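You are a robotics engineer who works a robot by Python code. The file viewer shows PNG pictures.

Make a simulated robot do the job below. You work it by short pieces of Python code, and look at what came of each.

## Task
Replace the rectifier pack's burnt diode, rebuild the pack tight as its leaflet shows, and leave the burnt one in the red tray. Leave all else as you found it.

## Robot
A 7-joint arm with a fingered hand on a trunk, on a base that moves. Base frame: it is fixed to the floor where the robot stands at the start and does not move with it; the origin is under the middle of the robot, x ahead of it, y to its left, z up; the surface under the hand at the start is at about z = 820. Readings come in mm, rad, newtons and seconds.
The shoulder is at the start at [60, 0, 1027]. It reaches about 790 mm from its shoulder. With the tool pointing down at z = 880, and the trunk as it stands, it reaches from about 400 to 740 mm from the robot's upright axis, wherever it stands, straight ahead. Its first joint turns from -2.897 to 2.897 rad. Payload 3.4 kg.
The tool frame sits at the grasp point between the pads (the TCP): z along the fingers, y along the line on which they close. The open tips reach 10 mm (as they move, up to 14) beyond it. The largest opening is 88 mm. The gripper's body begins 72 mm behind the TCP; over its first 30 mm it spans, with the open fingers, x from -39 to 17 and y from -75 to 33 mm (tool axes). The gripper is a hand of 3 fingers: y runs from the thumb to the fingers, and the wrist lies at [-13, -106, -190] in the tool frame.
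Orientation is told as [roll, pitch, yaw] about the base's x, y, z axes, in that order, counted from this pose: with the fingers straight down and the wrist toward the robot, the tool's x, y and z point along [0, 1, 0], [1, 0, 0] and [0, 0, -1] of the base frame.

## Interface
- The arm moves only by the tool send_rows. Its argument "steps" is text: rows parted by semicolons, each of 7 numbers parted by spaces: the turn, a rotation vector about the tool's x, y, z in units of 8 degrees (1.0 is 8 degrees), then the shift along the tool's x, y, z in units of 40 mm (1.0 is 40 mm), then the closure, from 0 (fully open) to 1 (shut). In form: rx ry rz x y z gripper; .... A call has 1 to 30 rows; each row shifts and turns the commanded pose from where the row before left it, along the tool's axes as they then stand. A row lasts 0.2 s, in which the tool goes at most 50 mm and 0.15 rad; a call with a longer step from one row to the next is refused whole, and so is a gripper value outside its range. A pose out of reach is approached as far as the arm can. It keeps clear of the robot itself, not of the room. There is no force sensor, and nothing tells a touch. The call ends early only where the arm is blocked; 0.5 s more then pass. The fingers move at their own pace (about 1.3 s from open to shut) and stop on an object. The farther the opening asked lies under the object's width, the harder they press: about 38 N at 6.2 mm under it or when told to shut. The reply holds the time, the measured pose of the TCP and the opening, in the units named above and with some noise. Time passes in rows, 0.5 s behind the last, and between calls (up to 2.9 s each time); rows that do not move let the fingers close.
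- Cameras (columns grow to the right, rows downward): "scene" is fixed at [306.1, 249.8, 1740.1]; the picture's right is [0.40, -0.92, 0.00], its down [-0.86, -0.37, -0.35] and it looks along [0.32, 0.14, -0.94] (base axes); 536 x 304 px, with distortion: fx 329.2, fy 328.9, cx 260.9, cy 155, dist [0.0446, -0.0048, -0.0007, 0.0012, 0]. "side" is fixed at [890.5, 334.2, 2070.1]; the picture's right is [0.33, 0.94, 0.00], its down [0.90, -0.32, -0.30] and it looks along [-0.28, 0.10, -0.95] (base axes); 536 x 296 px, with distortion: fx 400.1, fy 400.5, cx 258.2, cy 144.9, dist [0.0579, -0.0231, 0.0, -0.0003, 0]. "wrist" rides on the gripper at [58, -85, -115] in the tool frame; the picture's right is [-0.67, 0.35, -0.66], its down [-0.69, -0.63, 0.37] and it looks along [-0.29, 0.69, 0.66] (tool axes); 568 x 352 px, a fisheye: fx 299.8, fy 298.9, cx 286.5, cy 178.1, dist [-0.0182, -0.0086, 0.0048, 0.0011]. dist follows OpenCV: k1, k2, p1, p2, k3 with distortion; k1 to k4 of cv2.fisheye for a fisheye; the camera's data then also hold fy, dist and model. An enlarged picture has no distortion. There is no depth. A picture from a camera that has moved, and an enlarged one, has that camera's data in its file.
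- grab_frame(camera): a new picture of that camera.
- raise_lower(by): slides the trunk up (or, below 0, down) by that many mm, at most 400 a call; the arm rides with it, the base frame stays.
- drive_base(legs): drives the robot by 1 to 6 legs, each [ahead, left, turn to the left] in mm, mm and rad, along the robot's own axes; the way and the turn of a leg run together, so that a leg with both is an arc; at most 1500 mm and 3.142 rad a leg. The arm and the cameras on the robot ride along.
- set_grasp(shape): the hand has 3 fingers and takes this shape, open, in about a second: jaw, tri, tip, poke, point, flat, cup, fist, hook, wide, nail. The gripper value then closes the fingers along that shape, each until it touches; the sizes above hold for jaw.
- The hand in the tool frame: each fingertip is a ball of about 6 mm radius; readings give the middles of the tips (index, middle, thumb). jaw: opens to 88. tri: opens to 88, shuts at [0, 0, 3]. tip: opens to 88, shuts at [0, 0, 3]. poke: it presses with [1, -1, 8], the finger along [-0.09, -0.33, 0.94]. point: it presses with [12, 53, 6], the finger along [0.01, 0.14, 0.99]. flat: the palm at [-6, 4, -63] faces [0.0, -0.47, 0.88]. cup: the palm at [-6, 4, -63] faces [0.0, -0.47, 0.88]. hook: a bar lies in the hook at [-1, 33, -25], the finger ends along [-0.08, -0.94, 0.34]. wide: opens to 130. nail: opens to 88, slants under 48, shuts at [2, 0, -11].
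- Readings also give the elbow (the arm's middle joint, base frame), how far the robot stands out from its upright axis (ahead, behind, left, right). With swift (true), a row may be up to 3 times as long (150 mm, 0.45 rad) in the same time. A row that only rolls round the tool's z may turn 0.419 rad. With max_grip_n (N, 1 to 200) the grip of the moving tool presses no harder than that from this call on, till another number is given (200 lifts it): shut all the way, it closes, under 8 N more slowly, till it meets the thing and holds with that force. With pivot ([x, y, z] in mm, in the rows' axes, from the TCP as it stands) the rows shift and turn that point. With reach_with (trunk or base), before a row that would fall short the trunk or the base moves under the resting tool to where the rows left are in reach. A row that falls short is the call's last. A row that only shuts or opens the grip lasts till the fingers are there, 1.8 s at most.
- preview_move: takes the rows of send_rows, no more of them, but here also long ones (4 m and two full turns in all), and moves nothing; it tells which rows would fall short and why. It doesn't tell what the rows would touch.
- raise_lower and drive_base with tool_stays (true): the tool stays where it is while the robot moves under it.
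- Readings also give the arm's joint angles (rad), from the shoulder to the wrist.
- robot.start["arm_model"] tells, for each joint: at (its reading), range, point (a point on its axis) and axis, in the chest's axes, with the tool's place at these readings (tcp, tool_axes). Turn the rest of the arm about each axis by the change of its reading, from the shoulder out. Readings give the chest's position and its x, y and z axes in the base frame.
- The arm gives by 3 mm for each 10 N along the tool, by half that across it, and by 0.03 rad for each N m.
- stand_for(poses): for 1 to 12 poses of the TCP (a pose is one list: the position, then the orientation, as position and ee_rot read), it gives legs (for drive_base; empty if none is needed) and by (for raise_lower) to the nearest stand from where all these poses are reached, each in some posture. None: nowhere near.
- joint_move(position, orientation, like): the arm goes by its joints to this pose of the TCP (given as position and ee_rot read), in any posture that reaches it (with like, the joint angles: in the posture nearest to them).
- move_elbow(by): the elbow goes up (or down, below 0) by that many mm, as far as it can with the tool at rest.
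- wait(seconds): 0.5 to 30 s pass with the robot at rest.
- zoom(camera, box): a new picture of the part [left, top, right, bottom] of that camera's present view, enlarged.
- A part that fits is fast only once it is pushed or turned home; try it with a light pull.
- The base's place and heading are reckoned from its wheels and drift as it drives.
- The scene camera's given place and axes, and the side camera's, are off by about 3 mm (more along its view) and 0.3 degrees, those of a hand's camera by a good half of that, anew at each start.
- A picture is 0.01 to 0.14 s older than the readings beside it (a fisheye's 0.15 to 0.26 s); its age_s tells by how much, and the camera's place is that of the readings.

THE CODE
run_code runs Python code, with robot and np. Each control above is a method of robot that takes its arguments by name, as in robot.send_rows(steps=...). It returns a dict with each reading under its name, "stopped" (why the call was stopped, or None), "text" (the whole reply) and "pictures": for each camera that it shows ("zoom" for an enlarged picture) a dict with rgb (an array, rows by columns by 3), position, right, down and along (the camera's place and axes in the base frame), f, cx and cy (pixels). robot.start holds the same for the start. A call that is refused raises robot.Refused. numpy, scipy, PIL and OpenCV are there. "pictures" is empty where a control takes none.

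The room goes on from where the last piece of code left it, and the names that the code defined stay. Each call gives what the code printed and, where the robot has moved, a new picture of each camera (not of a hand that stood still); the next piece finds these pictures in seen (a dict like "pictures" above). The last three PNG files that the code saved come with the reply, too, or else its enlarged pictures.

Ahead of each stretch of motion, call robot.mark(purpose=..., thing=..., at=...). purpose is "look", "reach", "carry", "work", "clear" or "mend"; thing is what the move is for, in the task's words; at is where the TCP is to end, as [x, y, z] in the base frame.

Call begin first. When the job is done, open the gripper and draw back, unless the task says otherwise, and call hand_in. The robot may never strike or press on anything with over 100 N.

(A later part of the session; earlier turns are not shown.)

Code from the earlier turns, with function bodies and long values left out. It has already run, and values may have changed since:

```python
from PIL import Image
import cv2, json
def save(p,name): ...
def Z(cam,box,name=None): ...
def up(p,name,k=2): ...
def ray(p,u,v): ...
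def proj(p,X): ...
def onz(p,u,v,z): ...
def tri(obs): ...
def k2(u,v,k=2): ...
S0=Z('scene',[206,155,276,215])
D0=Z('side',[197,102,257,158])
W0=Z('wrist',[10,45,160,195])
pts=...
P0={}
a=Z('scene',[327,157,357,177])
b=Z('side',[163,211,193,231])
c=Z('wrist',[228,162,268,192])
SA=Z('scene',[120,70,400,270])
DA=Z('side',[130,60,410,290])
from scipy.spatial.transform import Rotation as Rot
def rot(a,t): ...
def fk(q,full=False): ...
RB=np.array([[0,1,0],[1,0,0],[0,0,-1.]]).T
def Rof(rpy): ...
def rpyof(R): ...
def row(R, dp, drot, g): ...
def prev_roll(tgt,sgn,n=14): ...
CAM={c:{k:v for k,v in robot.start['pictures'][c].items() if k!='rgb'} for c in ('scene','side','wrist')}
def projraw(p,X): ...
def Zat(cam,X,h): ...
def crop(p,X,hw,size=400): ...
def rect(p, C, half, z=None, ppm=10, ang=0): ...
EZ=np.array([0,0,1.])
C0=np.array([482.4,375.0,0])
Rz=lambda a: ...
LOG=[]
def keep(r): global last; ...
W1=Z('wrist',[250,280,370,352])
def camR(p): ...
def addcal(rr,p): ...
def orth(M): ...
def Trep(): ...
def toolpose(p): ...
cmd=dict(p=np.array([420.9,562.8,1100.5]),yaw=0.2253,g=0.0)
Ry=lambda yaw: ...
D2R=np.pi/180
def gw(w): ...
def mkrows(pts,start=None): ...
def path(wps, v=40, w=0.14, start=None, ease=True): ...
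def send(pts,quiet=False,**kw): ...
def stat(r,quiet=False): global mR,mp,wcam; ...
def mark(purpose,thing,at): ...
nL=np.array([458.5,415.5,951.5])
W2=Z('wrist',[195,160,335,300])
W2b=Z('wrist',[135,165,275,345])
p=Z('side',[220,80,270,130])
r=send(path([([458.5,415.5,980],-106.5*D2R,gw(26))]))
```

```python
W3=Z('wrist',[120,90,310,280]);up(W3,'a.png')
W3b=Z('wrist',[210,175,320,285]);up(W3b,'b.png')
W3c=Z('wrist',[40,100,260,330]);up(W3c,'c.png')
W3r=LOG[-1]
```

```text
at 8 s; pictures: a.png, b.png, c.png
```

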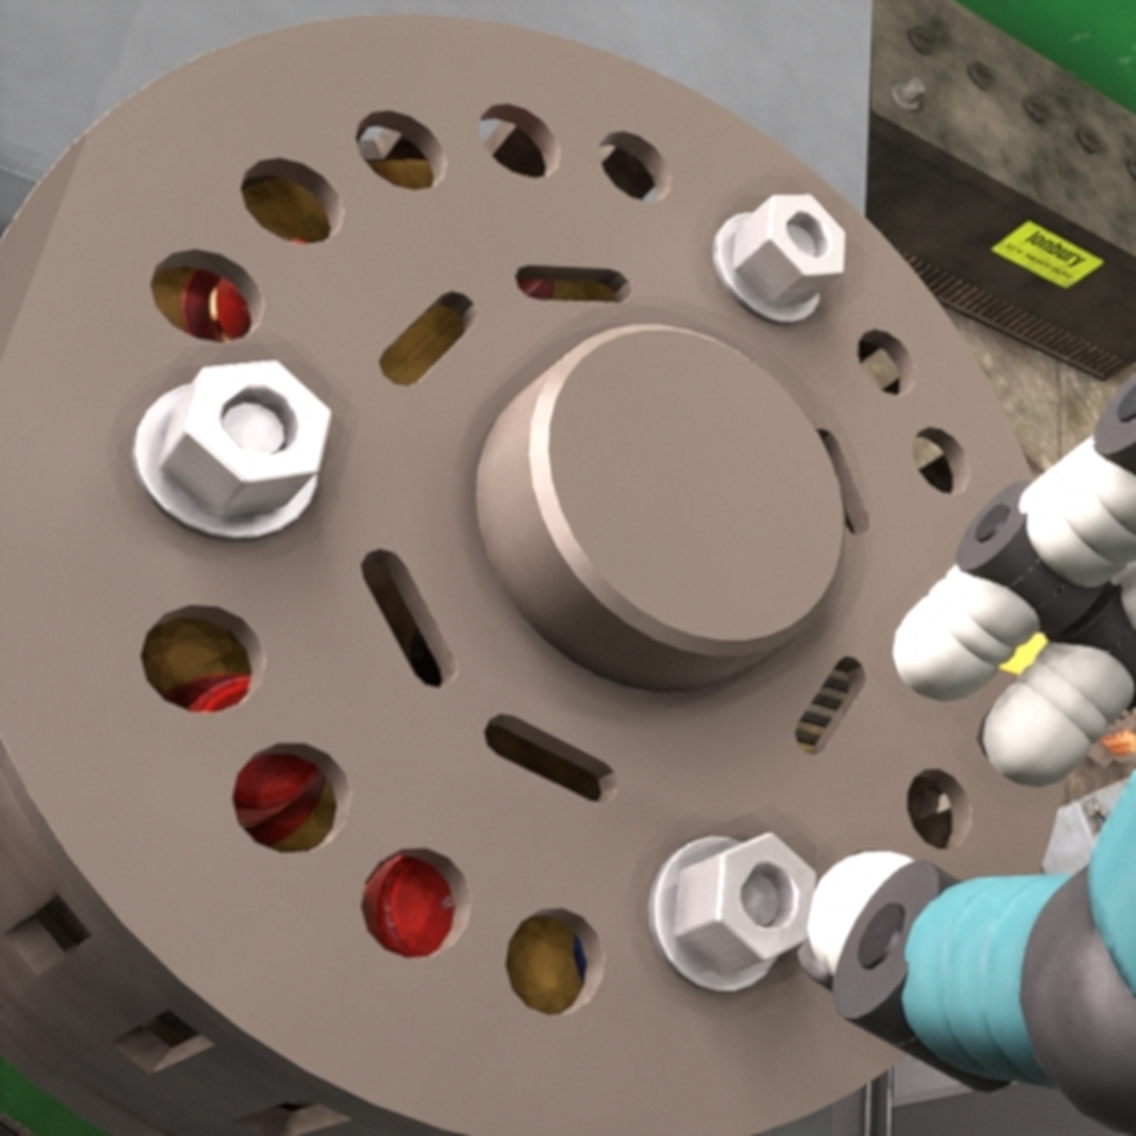

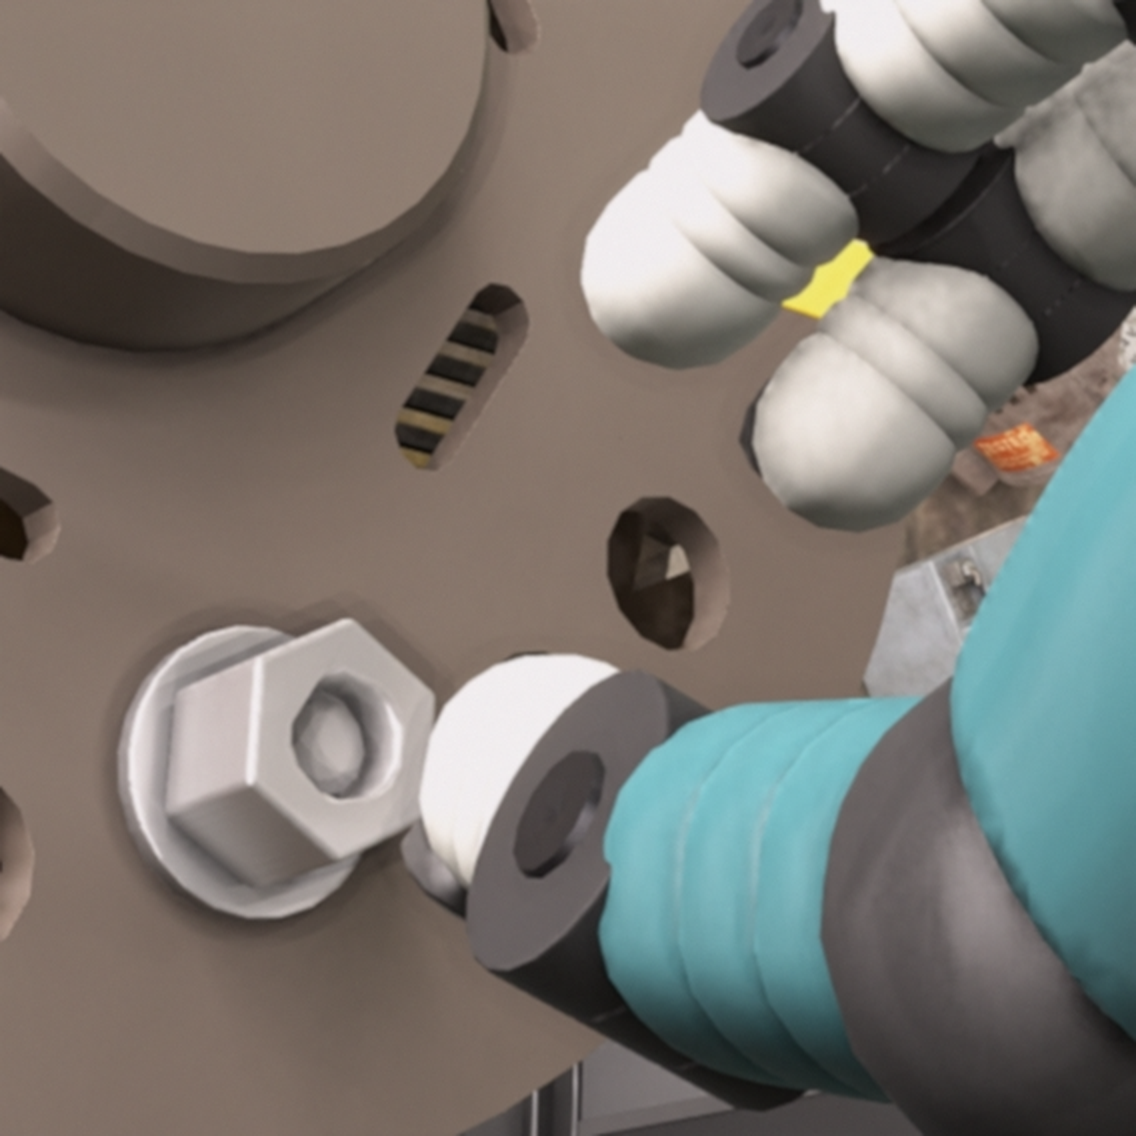

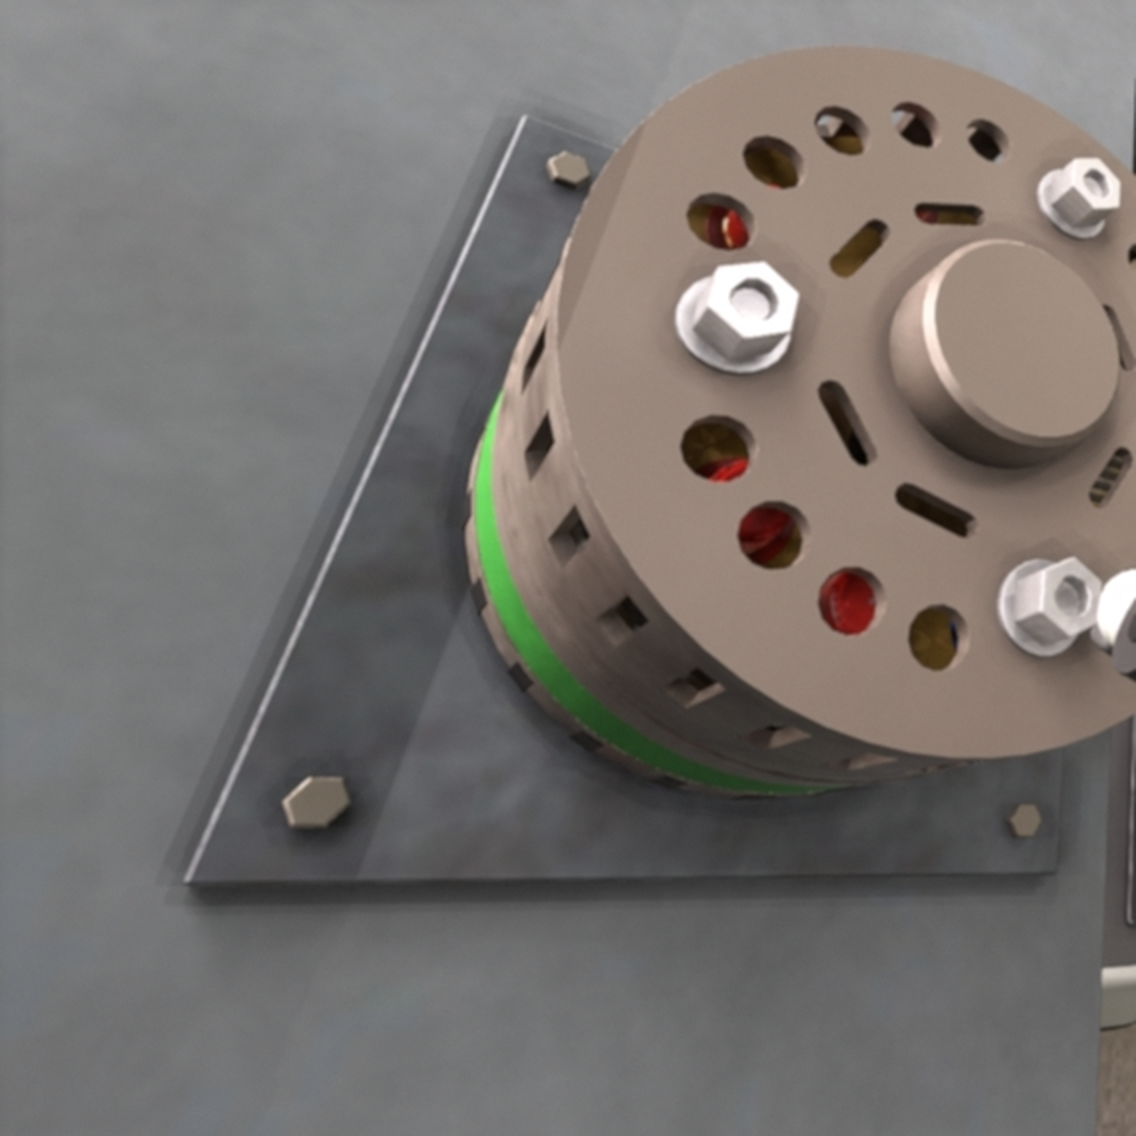

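```python
from scipy.optimize import least_squares
OBS=[]
def addobs(p,kind,d,k=2,sig=1.0):
    for n,uv in d.items(): OBS.append((p,kind,n,np.array(k2(*uv,k)),sig))
addobs(S0,'scene',{k:v[0] for k,v in pts.items() if k not in('boltFR','knob')},sig=0.6)
addobs(D0,'side',{k:v[1] for k,v in pts.items() if k not in('boltFR','knob')},sig=0.6)
addobs(W0,'w0',{k:v[2] for k,v in pts.items() if k not in('boltFR','knob')},sig=0.8)
addobs(S0,'scene',dict(boltBR=(890,201)),sig=0.6);addobs(D0,'side',dict(boltFR=(207,333),boltBL=(900,480)),sig=0.6);addobs(W0,'w0',dict(boltBR=(1066,770),boltFR=(804,1124),boltFL=(95,838)))
addobs(SA,'scene',dict(boltBR=(585,320),boltFR=(556,487),boltFL=(383,455)),sig=0.6)
addobs(DA,'side',dict(boltBR=(408,290)),sig=0.6)
addobs(a,'scene',dict(spare=(572,283)),sig=2);addobs(b,'side',dict(spare=(519,296)),sig=2);addobs(c,'w0',dict(spare=(618,556)),sig=2)
addobs(W1,'wrist',dict(nutL=(323,813),nutM=(653,483),h13=(277,619),h12=(340,514),h11=(414,449),h10=(495,421),h8=(743,610),h7=(784,729),h6=(804,863),h5=(801,1006),h1=(226,1035)),sig=2.5)
addobs(W2,'wrist',dict(nutL=(414,697),nutM=(626,181),h13=(280,536),h12=(302,396),h11=(357,284),h10=(436,209),h8=(777,244),h6=(924,427)))
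addobs(W2b,'wrist',dict(boltBL=(396,127),boltFL=(368,947)))
addobs(W3,'wrist',dict(nutL=(769,895),nutM=(258,420),nutR=(805,234),h13=(555,961),h12=(416,902),h11=(292,797),h10=(203,658),h9=(207,296),h8=(293,200),h7=(401,150),h6=(519,140),h5=(634,166),h4=(885,362),h3=(941,459),h1=(939,808)))
addobs(W3c,'wrist',dict(boltBL=(316,801),boltFL=(1026,820),boltBR=(568,168)))
TIPOBS=[(W3b,np.array([6.8,19.0,2.8]),np.array(k2(677,272))),(W3b,np.array([-7.5,18.7,2.9]),np.array(k2(851,435)))]
def corr(p,x,drift=None):
    q=dict(p);Rc=orth(camR(p));pos=np.array(p['position'])+Rc@x[:3];Rc=Rc@Rot.from_rotvec(x[3:6]/1000).as_matrix()
    if drift is not None:
        Rd=Rz(drift[2]/1000);pos=Rd@(pos-C0)+C0+[drift[0],drift[1],0];Rc=Rd@Rc
    q['position']=pos;q['right'],q['down'],q['along']=Rc.T
    return q
PT={k:v.copy() for k,v in P0.items() if k not in('boltFR','knob')}
PT.update(boltBR=np.array([575,318,835.]),boltFR=np.array([423,284,834.]),boltBL=np.array([540,470,835.]),boltFL=np.array([388,435,835.]),spare=np.array([674,150,839.]))
def BA(tipw=0.5,verbose=True):
    global XC,PT
    names=sorted({o[2] for o in OBS});idx={n:i for i,n in enumerate(names)}
    x0=np.r_[np.zeros(21),np.concatenate([PT[n] for n in names])]
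    groups=[[n for n in names if n.startswith(s)] for s in('h','nut','bolt')]
    tp=[(toolpose(p)) for p,t,uv in TIPOBS]
    def f(x):
        cache={};res=[];X=x[21:].reshape(-1,3)
        for p,kind,n,uv,sig in OBS:
            if id(p) not in cache:
                cache[id(p)]=corr(p,x[{'wrist':0,'w0':0,'scene':6,'side':12}[kind]:][:6],None if kind=='wrist' else x[18:21])
            res+=list((proj(cache[id(p)],X[idx[n]])-uv)/sig)
        for (p,t,uv),(pp,RR) in zip(TIPOBS,tp):
            q=corr(p,x[:6]);Xt=pp+RR@t
            res+=list((proj(q,Xt)-uv)*np.linalg.norm(Xt-q['position'])/p['f']/tipw)
        res+=list(x[:3]/2)+list(x[3:6]/3)+list(x[6:9]/4)+list(x[9:12]/5)+list(x[12:15]/4)+list(x[15:18]/5)+list(x[18:21]/5)
        for g in groups:
            z=X[[idx[n] for n in g],2];res+=list((z-z.mean())/0.1)
        return np.array(res)
    s=least_squares(f,x0,loss='soft_l1',x_scale=1.0)
    x=s.x;XC=x[:21];PT.update({n:x[21+3*i:24+3*i] for n,i in idx.items()})
    cov=np.linalg.inv(s.jac.T@s.jac);sd=np.sqrt(np.diag(cov))
    if verbose:
        print('cost',s.cost,len(s.fun));print('wrist',XC[:6],sd[:6]);print('scene',XC[6:12],'side',XC[12:18],'drift',XC[18:21])
        for n in names:
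            if not n.startswith('h') or n=='h1':print(n,PT[n],sd[21+3*idx[n]:24+3*idx[n]])
        rr=s.fun[:2*len(OBS)].reshape(-1,2)
        print([(o[1],o[2],np.round(e,1)) for o,e in zip(OBS,rr) if np.abs(e).max()>1.8]);print('tips',s.fun[2*len(OBS):2*len(OBS)+2*len(TIPOBS)]*tipw)
BA(tipw=50);BA(tipw=0.5);print(Trep()[0])
```

```text
cost 152.9913202662493 245
wrist [ 2.14  1.74 -3.81  9.9   0.58  2.16] [2.29 1.38 2.24 2.45 1.98 2.04]
scene [ 5.56  0.12  5.68  2.46  0.83 -6.26] side [ 1.19  0.43  5.05 -1.06 -4.32 -3.15] drift [ -2.33   3.55 -17.43]
boltBL [541.05 466.38 841.37] [0.54 0.81 3.91]
boltBR [573.74 315.91 841.39] [0.73 0.67 3.91]
boltFL [391.39 433.39 841.38] [0.52 0.39 3.91]
boltFR [423.39 283.29 841.38] [0.64 0.62 3.91]
h1 [436.29 406.99 945.4 ] [0.3  0.32 3.62]
nutL [457.65 418.34 956.28] [0.22 0.21 3.61]
nutM [527.33 395.04 956.29] [0.39 0.39 3.6 ]
nutR [477.73 326.01 956.27] [0.41 0.48 3.6 ]
spare [670.2  148.67 843.86] [1.43 1.29 4.09]
[('w0', 'boltFL', array([ 3.8, -1.8])), ('wrist', 'nutL', array([-2.7, -3.5])), ('wrist', 'nutM', array([-2.1, -2. ])), ('wrist', 'h13', array([-1.9, -2.9])), ('wrist', 'h12', array([-1.9, -2.4])), ('wrist', 'h11', array([-1.6, -2.5])), ('wrist', 'h10', array([-1.5, -2. ])), ('wrist', 'h1', array([-1.9, -1.4])), ('wrist', 'nutM', array([2.5, 2.1])), ('wrist', 'h8', array([3. , 3.9])), ('wrist', 'h6', array([3.6, 5.5])), ('wrist', 'boltBL', array([ 3.4, -0. ])), ('wrist', 'nutL', array([ 1.9, -0.8])), ('wrist', 'h13', array([2.8, 0.1])), ('wrist', 'h12', array([2. , 0.4])), ('wrist', 'h8', array([-2.1, -0.3])), ('wrist', 'h1', array([-28.5,  40.9])), ('wrist', 'boltBL', array([-0.9,  3.1]))]
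tips [-3.69 -1.64 -4.57 -1.67]
cost 167.01823345752308 245
wrist [-1.31  3.47 -0.78 10.02  0.5   1.28] [0.66 0.6  0.92 2.47 1.95 1.98]
scene [ 5.46  1.21  8.92  1.84  0.52 -7.07] side [ 1.33  1.1   7.48 -1.66 -3.95 -3.95] drift [ -2.03   3.01 -17.89]
boltBL [541.33 466.42 835.67] [0.55 0.83 1.41]
boltBR [574.13 315.63 835.69] [0.72 0.66 1.41]
boltFL [391.27 433.32 835.68] [0.51 0.38 1.4 ]
boltFR [423.54 282.94 835.68] [0.63 0.61 1.41]
h1 [436.38 406.86 940.03] [0.3  0.32 1.02]
nutL [457.78 418.28 950.93] [0.22 0.21 1.01]
nutM [527.61 394.93 950.94] [0.39 0.39 1.01]
nutR [477.93 325.73 950.93] [0.4  0.47 1.01]
spare [670.9  148.05 838.13] [1.43 1.28 1.73]
[('side', 'boltBL', array([-1.8, -0.7])), ('w0', 'boltFL', array([ 3.4, -1.6])), ('wrist', 'nutL', array([-2.8, -3.7])), ('wrist', 'nutM', array([-2.2, -2.1])), ('wrist', 'h13', array([-2.1, -3.1])), ('wrist', 'h12', array([-2. , -2.5])), ('wrist', 'h11', array([-1.7, -2.6])), ('wrist', 'h10', array([-1.6, -2. ])), ('wrist', 'h1', array([-2. , -1.6])), ('wrist', 'nutM', array([2.9, 2.3])), ('wrist', 'h10', array([2. , 0.9])), ('wrist', 'h8', array([3.3, 4.1])), ('wrist', 'h6', array([3.9, 5.7])), ('wrist', 'boltBL', array([ 3.7, -0. ])), ('wrist', 'h13', array([2.4, 0.2])), ('wrist', 'h8', array([-2.1, -0.2])), ('wrist', 'h1', array([-28.9,  41. ])), ('wrist', 'boltBL', array([-1. ,  2.8]))]
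tips [-0.34 -3.15 -1.03 -3.  ]
[  56.95  -84.6  -116.  ]
at 8 s; pictures: none, as the robot has not moved
```

```python
r=keep(robot.wait(seconds=0.5));stat(r)
W4=Z('wrist',[120,90,310,280])
print(W4['position'],W3['position'],Rot.from_matrix(orth(camR(W4))@orth(camR(W3)).T).as_rotvec()*1000,W4['age_s'],W4['f'],W3['f'],W4['cx'],W3['cx'])
g=lambda p:cv2.cvtColor(p['rgb'],cv2.COLOR_RGB2GRAY).astype(np.float32)
print(cv2.phaseCorrelate(g(W3)[50:350,50:350],g(W4)[50:350,50:350]))
import os;print(sorted(os.listdir('.')))
```

```text
t 8.3 cmd [458.5 415.5 980. ] -106.5 err [ 1.16 -0.76  1.2 ] mrad [-6.7 -1.8 -1.5] w 27.2 [[6.8, 19.0, 2.8], [-7.5, 18.7, 2.9], [-0.1, -18.1, 1.8]] q [-0.35  0.39 -0.02  1.56 -0.41  1.69  2.47] trunk 90.0
[ 538.2  480.2 1097. ] [ 538.3  480.  1097.1] [0.18 0.44 1.48] 0.223 759.0 759.0 502.5 502.5
((-4.754495080865723, 4.604182959208714), 0.4733835898505317)
['.link', '.mark', '.new', '.shown', 'a.png', 'b.png', 'c.png', 'now.json', 'pics', 'printed.txt']
at 8 s; pictures: scene, wrist, side, 088_zoom.png
```

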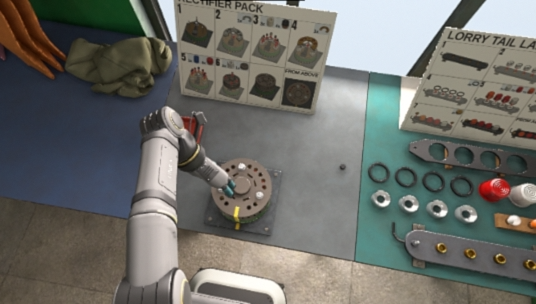

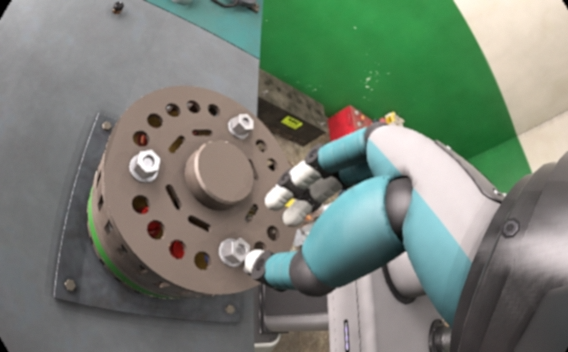

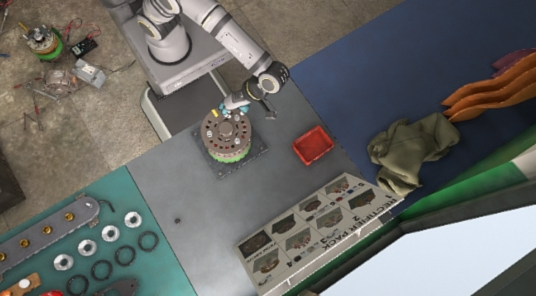

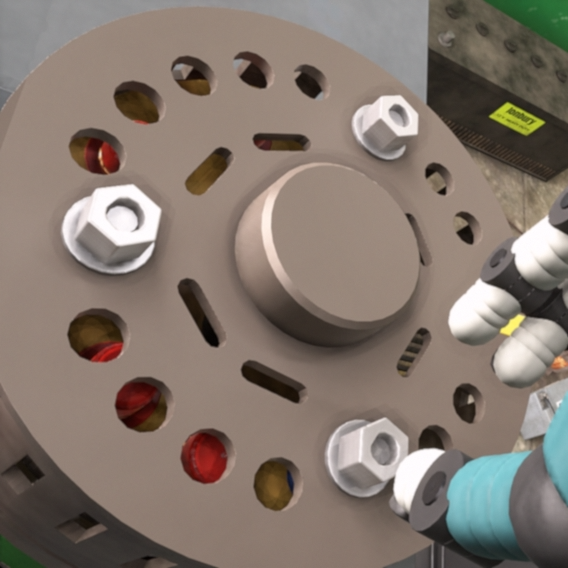

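```python
up(W4,'a.png')
W4b=Z('wrist',[210,175,320,285]);up(W4b,'b.png')
W4c=Z('wrist',[40,100,260,330]);up(W4c,'c.png')
W4s=Z('wrist',[100,0,140,30])
print(sorted(os.listdir('pics'))[-60:])
```

```text
['068_zoom.json', '068_zoom.png', '069_zoom.json', '069_zoom.png', '071_scene.json', '071_scene.png', '071_side.json', '071_side.png', '071_wrist.json', '071_wrist.png', '073_scene.json', '073_scene.png', '073_side.json', '073_side.png', '073_wrist.json', '073_wrist.png', '075_wrist.json', '075_wrist.png', '076_scene.json', '076_scene.png', '076_side.json', '076_side.png', '076_wrist.json', '076_wrist.png', '077_zoom.json', '077_zoom.png', '078_zoom.json', '078_zoom.png', '079_zoom.json', '079_zoom.png', '081_wrist.json', '081_wrist.png', '082_scene.json', '082_scene.png', '082_side.json', '082_side.png', '082_wrist.json', '082_wrist.png', '083_zoom.json', '083_zoom.png', '084_zoom.json', '084_zoom.png', '085_zoom.json', '085_zoom.png', '087_wrist.json', '087_wrist.png', '088_zoom.json', '088_zoom.png', '089_scene.json', '089_scene.png', '089_side.json', '089_side.png', '089_wrist.json', '089_wrist.png', '090_zoom.json', '090_zoom.png', '091_zoom.json', '091_zoom.png', '092_zoom.json', '092_zoom.png']
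at 8 s; pictures: a.png, b.png, c.png
```

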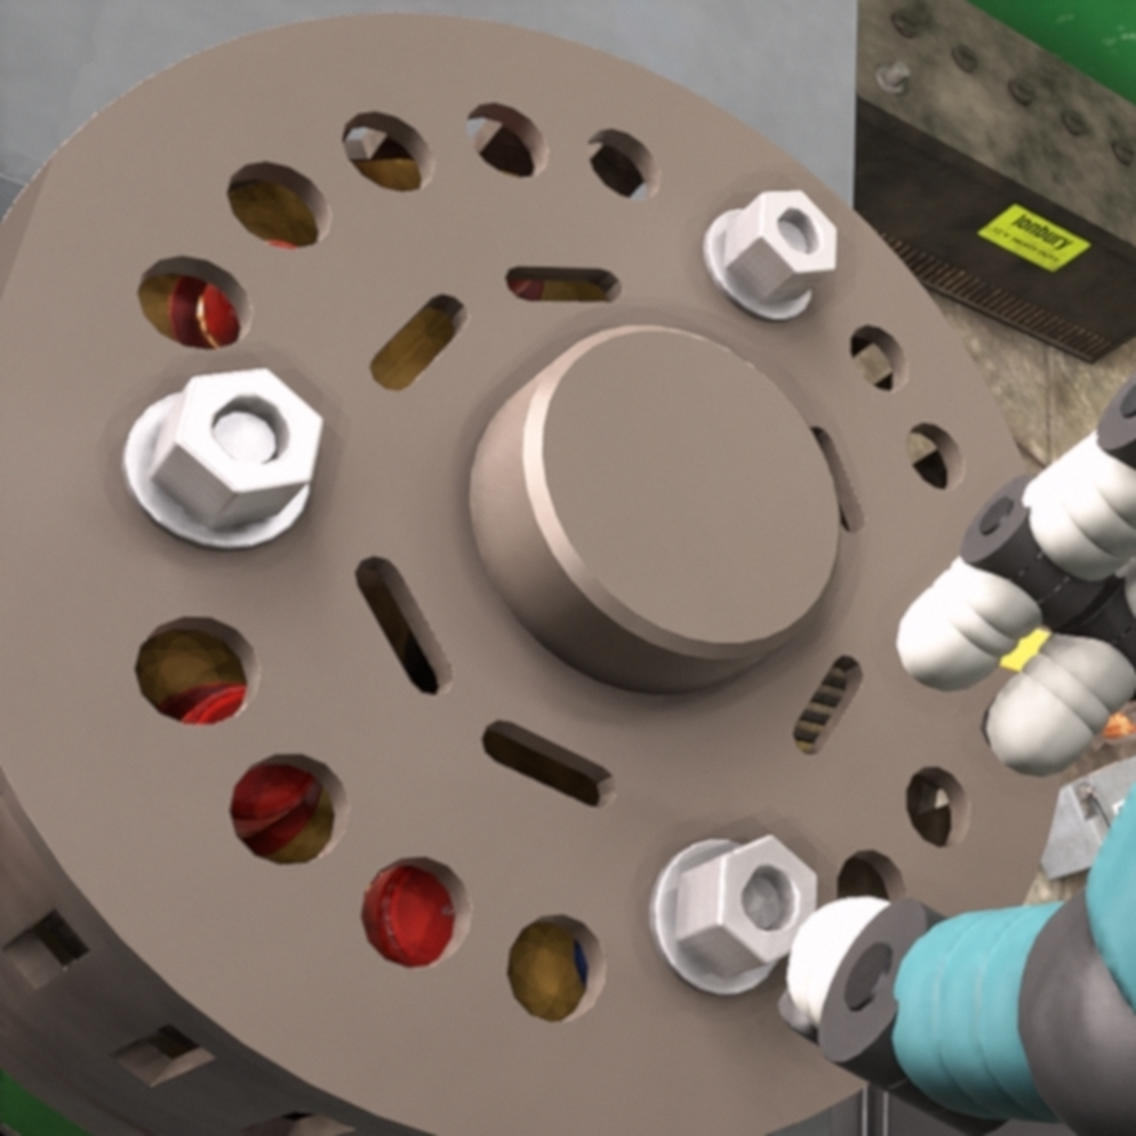

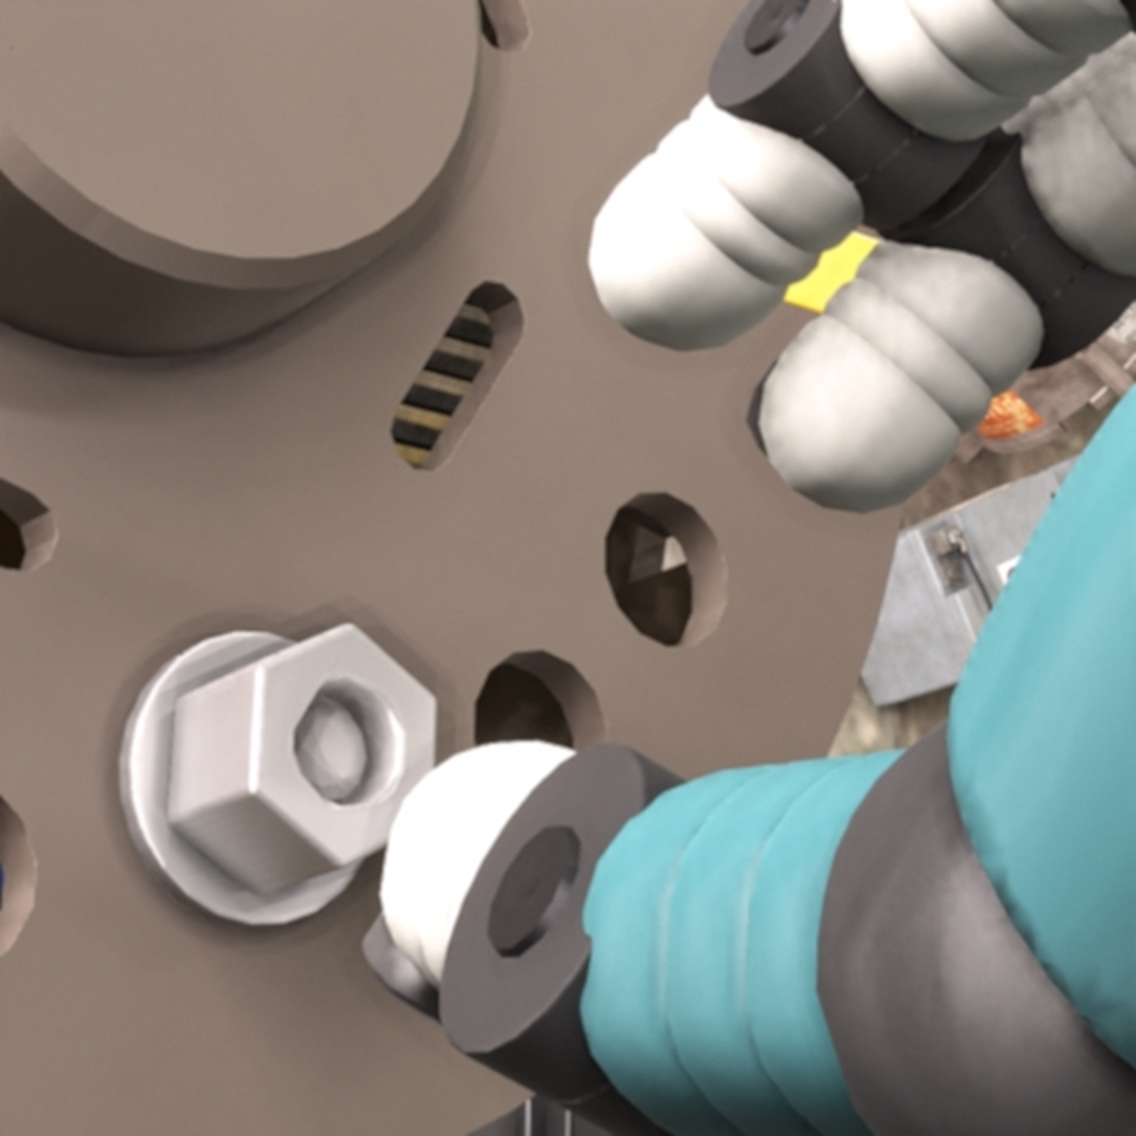

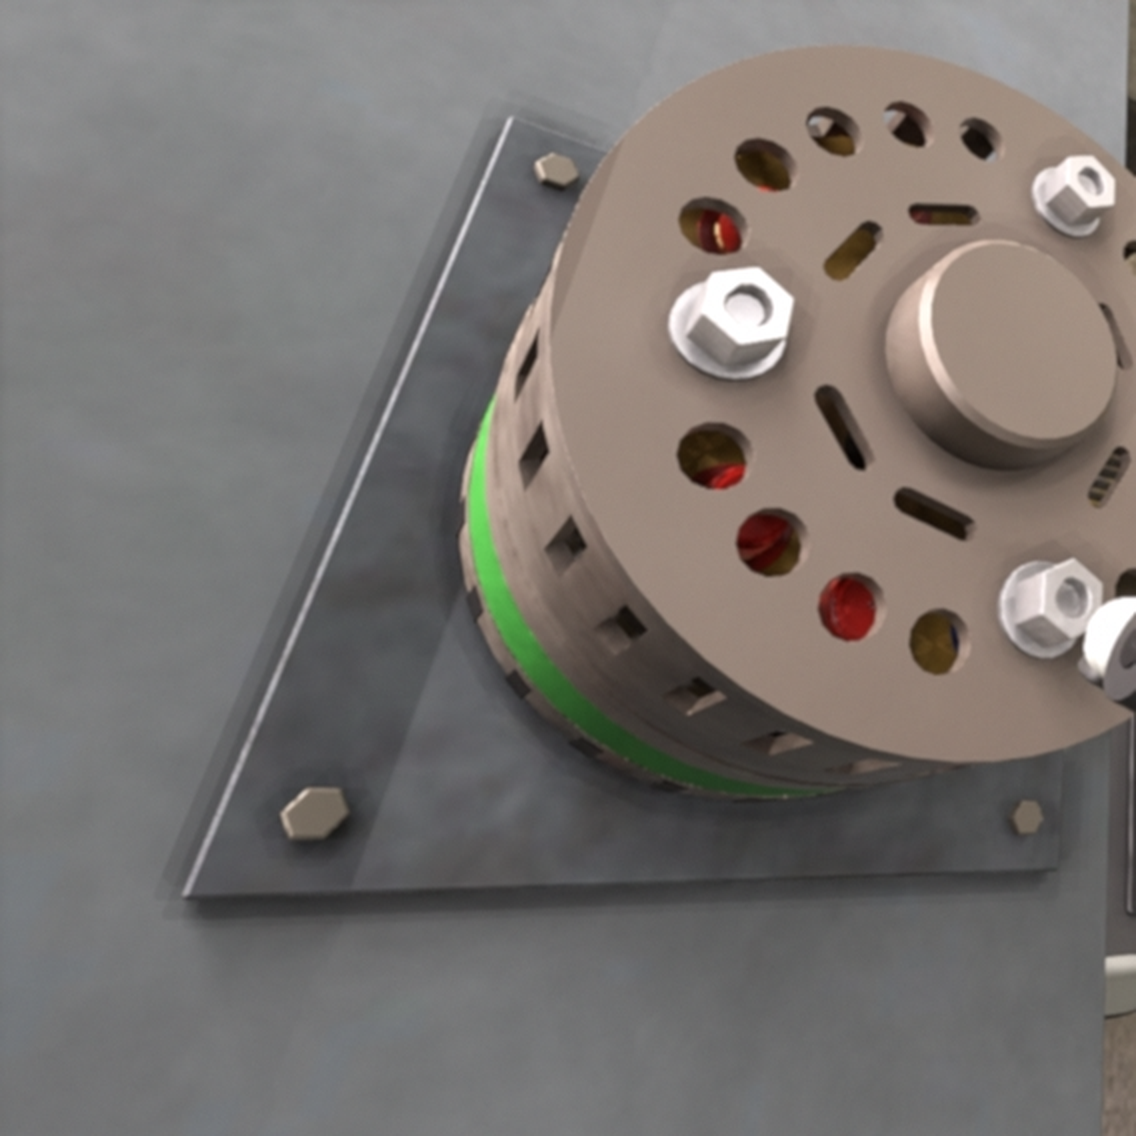

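```python
j=json.load(open('pics/073_wrist.json'));print(j)
raw=np.array(Image.open('pics/073_wrist.png').convert('RGB'))
def fish2pin(raw,tmpl):
    H,W=tmpl['rgb'].shape[:2];c=CAM['wrist']
    u,v=np.meshgrid(np.arange(W),np.arange(H));x=(u-tmpl['cx'])/tmpl['f'];y=(v-tmpl['cy'])/tmpl['f']
    r=np.hypot(x,y);th=np.arctan(r);k=c['dist'];td=th*(1+k[0]*th**2+k[1]*th**4+k[2]*th**6+k[3]*th**8)
    return cv2.remap(raw,(c['cx']+c['f']*td*x/r).astype(np.float32),(c['cy']+c['fy']*td*y/r).astype(np.float32),cv2.INTER_CUBIC)
im=fish2pin(raw,W1)
def lshift(A,B,uv,h=40):
    u,v=[int(round(t)) for t in uv];sl=np.s_[max(v-h,0):v+h,max(u-h,0):u+h]
    a_=cv2.GaussianBlur(cv2.cvtColor(A,cv2.COLOR_RGB2GRAY).astype(np.float32),(0,0),4)[sl];b_=cv2.GaussianBlur(cv2.cvtColor(B,cv2.COLOR_RGB2GRAY).astype(np.float32),(0,0),2)[sl]
    cc,M=cv2.findTransformECC(a_,b_,np.eye(2,3,dtype=np.float32),cv2.MOTION_TRANSLATION,(3,100,1e-5))
    return M[:,2],cc
for uv in [(323,813),(653,483),(300,560),(450,435),(784,729)]:
    print(lshift(W1['rgb'],im,k2(*uv),50))
# check of the fisheye model against an enlarged picture of the same instant
raw4=robot.grab_frame(camera='wrist')['pictures']['wrist']['rgb'];im4=fish2pin(raw4,W4)
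for uv in [(250,430),(770,898),(796,230),(416,912)]:print(lshift(W4['rgb'],im4,k2(*uv),50))
```

```text
{'position': [324.5, 599.4, 1216.8], 'right': [0.4883, -0.573, 0.6581], 'down': [-0.4596, -0.81, -0.3642], 'along': [0.7418, -0.1245, -0.6589], 'f': 299.8, 'cx': 286.5, 'cy': 178.1, 'fy': 298.9, 'dist': [-0.0182, -0.0086, 0.0048, 0.0011], 'model': 'fisheye', 'age_s': 0.229}
(array([ -8.45, -12.09], dtype=float32), 0.9334002066225575)
(array([-8.21, -9.58], dtype=float32), 0.8025443540851429)
(array([-8.21, -8.35], dtype=float32), 0.8800077339503523)
(array([-7.01, -4.29], dtype=float32), 0.8674443001337366)
(array([-7.47, -9.47], dtype=float32), 0.8576963589927306)
(array([-0.99, -1.95], dtype=float32), 0.9844864163941157)
(array([-0.71, -2.02], dtype=float32), 0.972893808519472)
(array([-0.71, -1.68], dtype=float32), 0.9786747643800251)
(array([-1.15, -1.49], dtype=float32), 0.9841869863385447)
at 8 s; pictures: none, as the robot has not moved
```

```python
OBS=[o for o in OBS if o[1]!='wrist']
W1s=dict(W1);W1s.update({k:np.array(j[k]) for k in('position','right','down','along')})
sh=2*np.array([-8.1+0.9*W1['f']/759,-9.7+1.8*W1['f']/759])
addobs(W1s,'wrist',{k:np.array(v)+sh for k,v in dict(nutL=(323,813),nutM=(653,483),h12=(340,514),h7=(784,729)).items()},sig=3)
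addobs(W4,'wrist',dict(nutL=(771,898),nutM=(249,429),nutR=(797,230),h13=(557,968),h12=(416,912),h11=(290,809),h10=(198,671),h9=(195,303),h8=(280,206),h7=(389,151),h6=(508,140),h5=(625,164),h4=(879,358),h3=(935,456),h2=(938,806)))
addobs(W4c,'wrist',dict(boltBL=(314,812),boltFL=(1028,817),boltBR=(556,170)))
addobs(W4b,'wrist',dict(nutL=(350,741),h2=(666,569)),sig=2)
TIPOBS=[(W4b,np.array([6.8,19.0,2.8]),np.array(k2(685,254))),(W4b,np.array([-7.5,18.7,2.9]),np.array(k2(858,415)))]
BA(tipw=50);BA(tipw=0.5);print(Trep()[0])
def WC(p): return corr(p,XC[:6])
def SC(p): return corr(p,XC[6:12],XC[18:21])
def DC(p): return corr(p,XC[12:18],XC[18:21])
def overlay(p,circles,k=2):
    im=cv2.resize(p['rgb'],None,fx=k,fy=k,interpolation=cv2.INTER_CUBIC)
    for cs in circles:
        uv=(proj(p,cs)+0.5)*k-0.5
        cv2.polylines(im,[np.round(uv*16).astype(np.int32)],True,(0,255,0),1,cv2.LINE_AA,4)
    return im
def circ(C,r,n=48,a0=0): 
    t=a0+np.arange(n)*2*np.pi/n;return np.array(C)+r*np.stack([np.cos(t),np.sin(t),0*t],1)
def ball(p,C,r):
    d=np.array(C)-p['position'];d/=np.linalg.norm(d);e1=np.cross(d,EZ);e1/=np.linalg.norm(e1);e2=np.cross(d,e1);t=np.arange(48)*2*np.pi/48
    return np.array(C)+r*(np.cos(t)[:,None]*e1+np.sin(t)[:,None]*e2)
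mp,mR=toolpose(W4b);q=WC(W4b)
Image.fromarray(overlay(q,[ball(q,mp+mR@np.array(t),6) for t in last['fingertips']]+[circ(PT['nutL'],7.1,6,-16.5*D2R),circ(PT['nutL']-[0,0,10],9)])).save('a.png')
```

```text
cost 13.341924965268195 215
wrist [-0.49 -1.44 -1.95 -0.82  0.2  -1.01] [1.56 1.03 1.54 2.08 1.77 1.98]
scene [ 5.28 -1.54  5.85  0.57  0.94 -1.35] side [-0.2  -0.16  1.87 -3.67 -1.41  0.45] drift [-1.83  0.6  -3.12]
boltBL [542.25 466.46 834.77] [0.53 0.54 2.8 ]
boltBR [576.77 315.2  834.76] [0.73 0.73 2.8 ]
boltFL [390.42 431.75 834.77] [0.59 0.49 2.79]
boltFR [425.5  280.64 834.77] [0.74 0.67 2.8 ]
h1 [437.62 405.54 940.78] [0.48 0.41 2.52]
nutL [458.57 416.71 952.22] [0.43 0.37 2.5 ]
nutM [529.06 393.96 952.2 ] [0.5  0.49 2.51]
nutR [479.96 324.13 952.21] [0.58 0.56 2.5 ]
spare [675.22 147.48 837.15] [1.19 1.23 3.05]
[('scene', 'nutM', array([-0.1, -1.9]))]
tips [-1.57  1.08 -2.31  1.28]
cost 14.743972410060756 215
wrist [-2.33 -0.19 -0.17 -0.49 -0.08 -0.64] [0.51 0.47 0.71 1.99 1.76 1.88]
scene [ 5.31 -0.82  7.56  0.4   0.81 -1.44] side [-0.22  0.33  2.93 -4.03 -1.11  0.28] drift [-1.93  0.4  -3.22]
boltBL [542.31 466.58 831.54] [0.48 0.52 1.22]
boltBR [576.85 315.1  831.54] [0.67 0.72 1.22]
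boltFL [390.25 431.85 831.54] [0.55 0.46 1.22]
boltFR [425.38 280.51 831.54] [0.68 0.65 1.22]
h1 [437.48 405.56 937.7 ] [0.41 0.37 0.81]
nutL [458.46 416.75 949.16] [0.37 0.33 0.8 ]
nutM [529.05 393.96 949.13] [0.42 0.46 0.8 ]
nutR [479.87 324.03 949.14] [0.5  0.54 0.8 ]
spare [675.46 147.13 833.77] [1.1  1.23 1.57]
[('scene', 'nutM', array([-0.1, -1.8]))]
tips [ 0.26  0.03 -0.36  0.32]
[  57.01  -84.47 -116.09]
at 8 s; pictures: a.png
```

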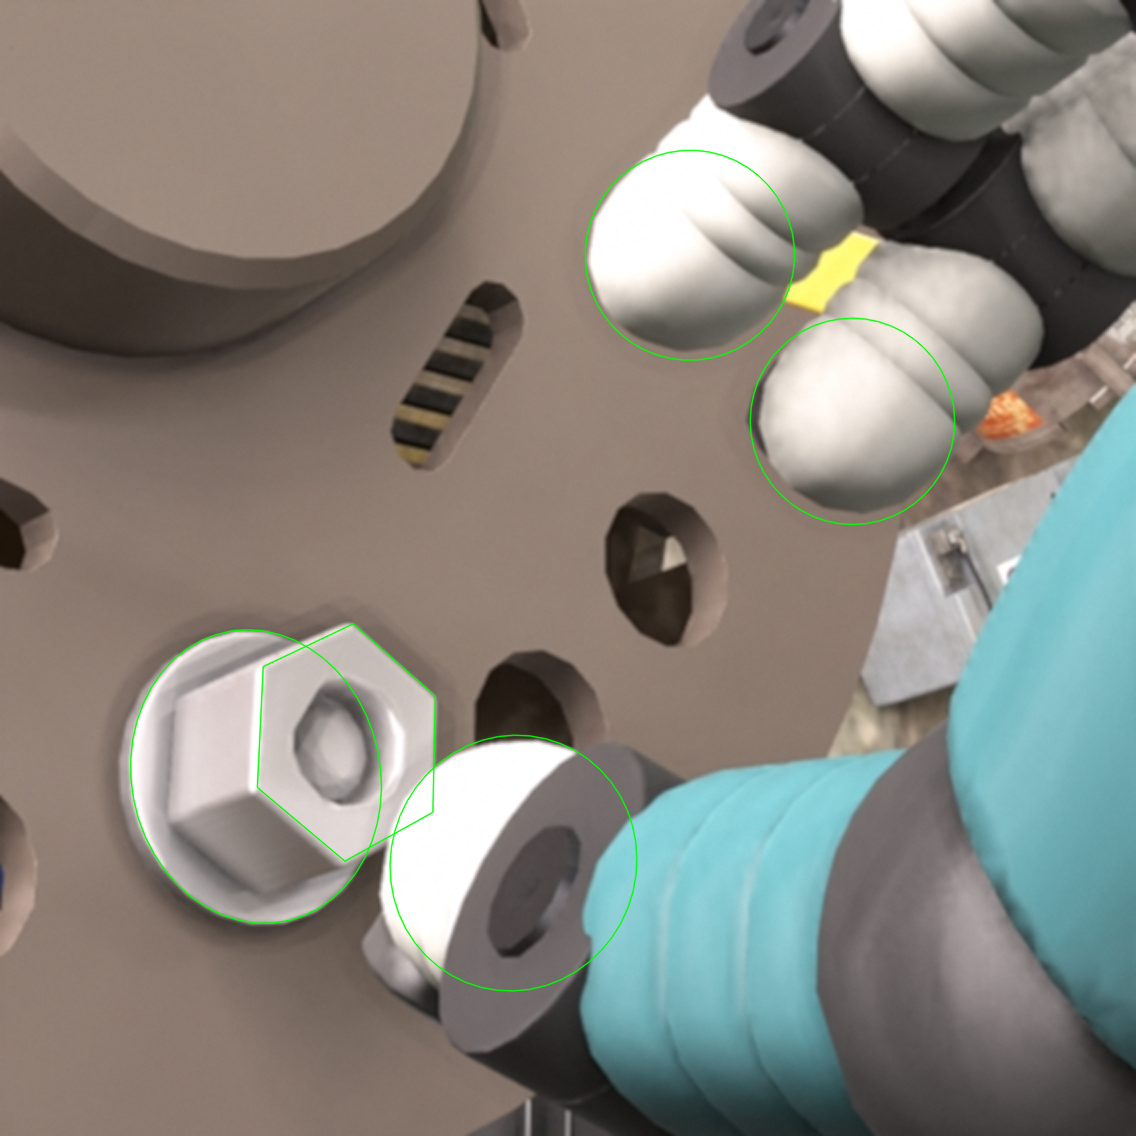

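```python
def onplane(p,u,v,P,n):
    o,d=ray(p,u,v);return o+d*((P-o)@n)/(d@n)
def intool(p,uv,x,k=2):
    pp,RR=toolpose(p);X=onplane(WC(p),*k2(*uv,k),pp+RR@[x,0,0],RR[:,0]);return RR.T@(X-pp)
print('index distal hinge cap',intool(W4b,(778,20),6.8+7))
print('thumb hinge cap',intool(W4b,(530,888),0+8))
q=WC(W4)
hs=np.array([PT['h%d'%i] for i in range(1,14)])
def fitc(P):
    A=np.c_[2*P[:,:2],np.ones(len(P))];s=np.linalg.lstsq(A,(P[:,:2]**2).sum(1),rcond=None)[0];return s[:2],np.sqrt(s[2]+s[:2]@s[:2])
cc,rr=fitc(hs);print(cc,rr);ZC=hs[:,2].mean()
CP=np.array([*cc,ZC])
for n in('nutL','nutM','nutR'):d=PT[n]-CP;print(n,np.hypot(*d[:2]),np.degrees(np.arctan2(d[1],d[0])),d[2])
Image.fromarray(overlay(q,[circ(CP,22),circ(CP+[0,0,13.5],22),circ(CP+[0,0,15],20.5),circ(CP,75)]+[circ(h,5.5) for h in hs])).save('a.png')
```

```text
index distal hinge cap [13.8  26.35 -8.17]
thumb hinge cap [  8.   -29.19 -16.69]
[483.31 373.57] 55.90746283841446
nutL 49.82674565751602 119.91441881861019 11.455944029631155
nutM 50.07757004165041 24.02916570897184 11.435231768569452
nutR 49.653106705729805 -93.97271138435198 11.44026810184107
at 8 s; pictures: a.png
```

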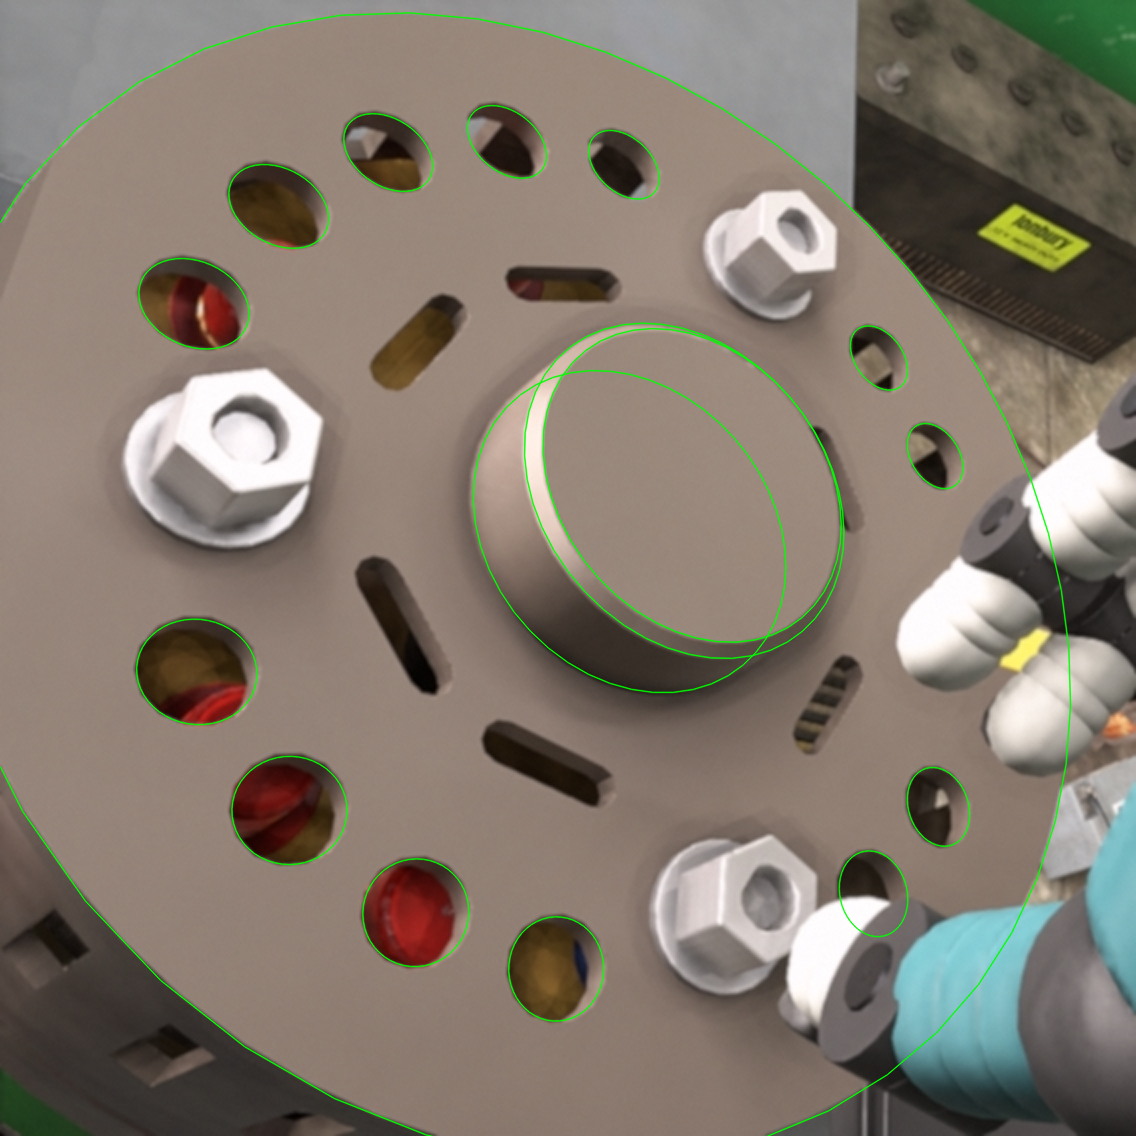

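```python
G=np.array([-0.35,0.8,0.])
def settle(quiet=False):
    r=keep(robot.wait(seconds=0.5));stat(r,quiet);return r
def tcp_for(X,yaw,Gv=None):
    return np.array(X,float)-Ry(yaw)@(G if Gv is None else Gv)
def err(): return mp-cmd['p']
ZG=948.2
mp,mR=toolpose(W4);e=err();print(e)
tg=tcp_for([*PT['nutL'][:2],ZG],cmd['yaw'])-e
mark('reach',"pack's left nut",tg)
r=send(path([(tg+[0,0,16],None,gw(22),16),(tg,None,None,10)]),quiet=True)
r=settle()
def showgrip(name='a.png',extra=[],box=[215,160,325,270]):
    p=Z('wrist',box);q=WC(p);pp,RR=toolpose(p)
    Image.fromarray(overlay(q,[ball(q,pp+RR@np.array(t),6) for t in last['fingertips']]+extra)).save(name);return p
W5=showgrip(extra=[circ(PT['nutL'],7.1,6,-16.5*D2R)])
print('nut in tool',mR.T@(PT['nutL']-mp))
```

```text
[ 1.16 -0.76  1.2 ]
t 10.2 cmd [457.87 418.18 947.  ] -106.5 err [ 0.31 -1.58  1.33] mrad [ 3.7 -3.4 -0.4] w 21.0 [[8.2, 16.3, 2.7], [-8.0, 16.8, 2.8], [-1.0, -29.1, 3.5]] q [-0.35  0.43 -0.02  1.61 -0.4   1.6   2.5 ] trunk 90.0
nut in tool [ 0.23 -0.23 -0.83]
at 10 s; pictures: scene, wrist, side, a.png
```

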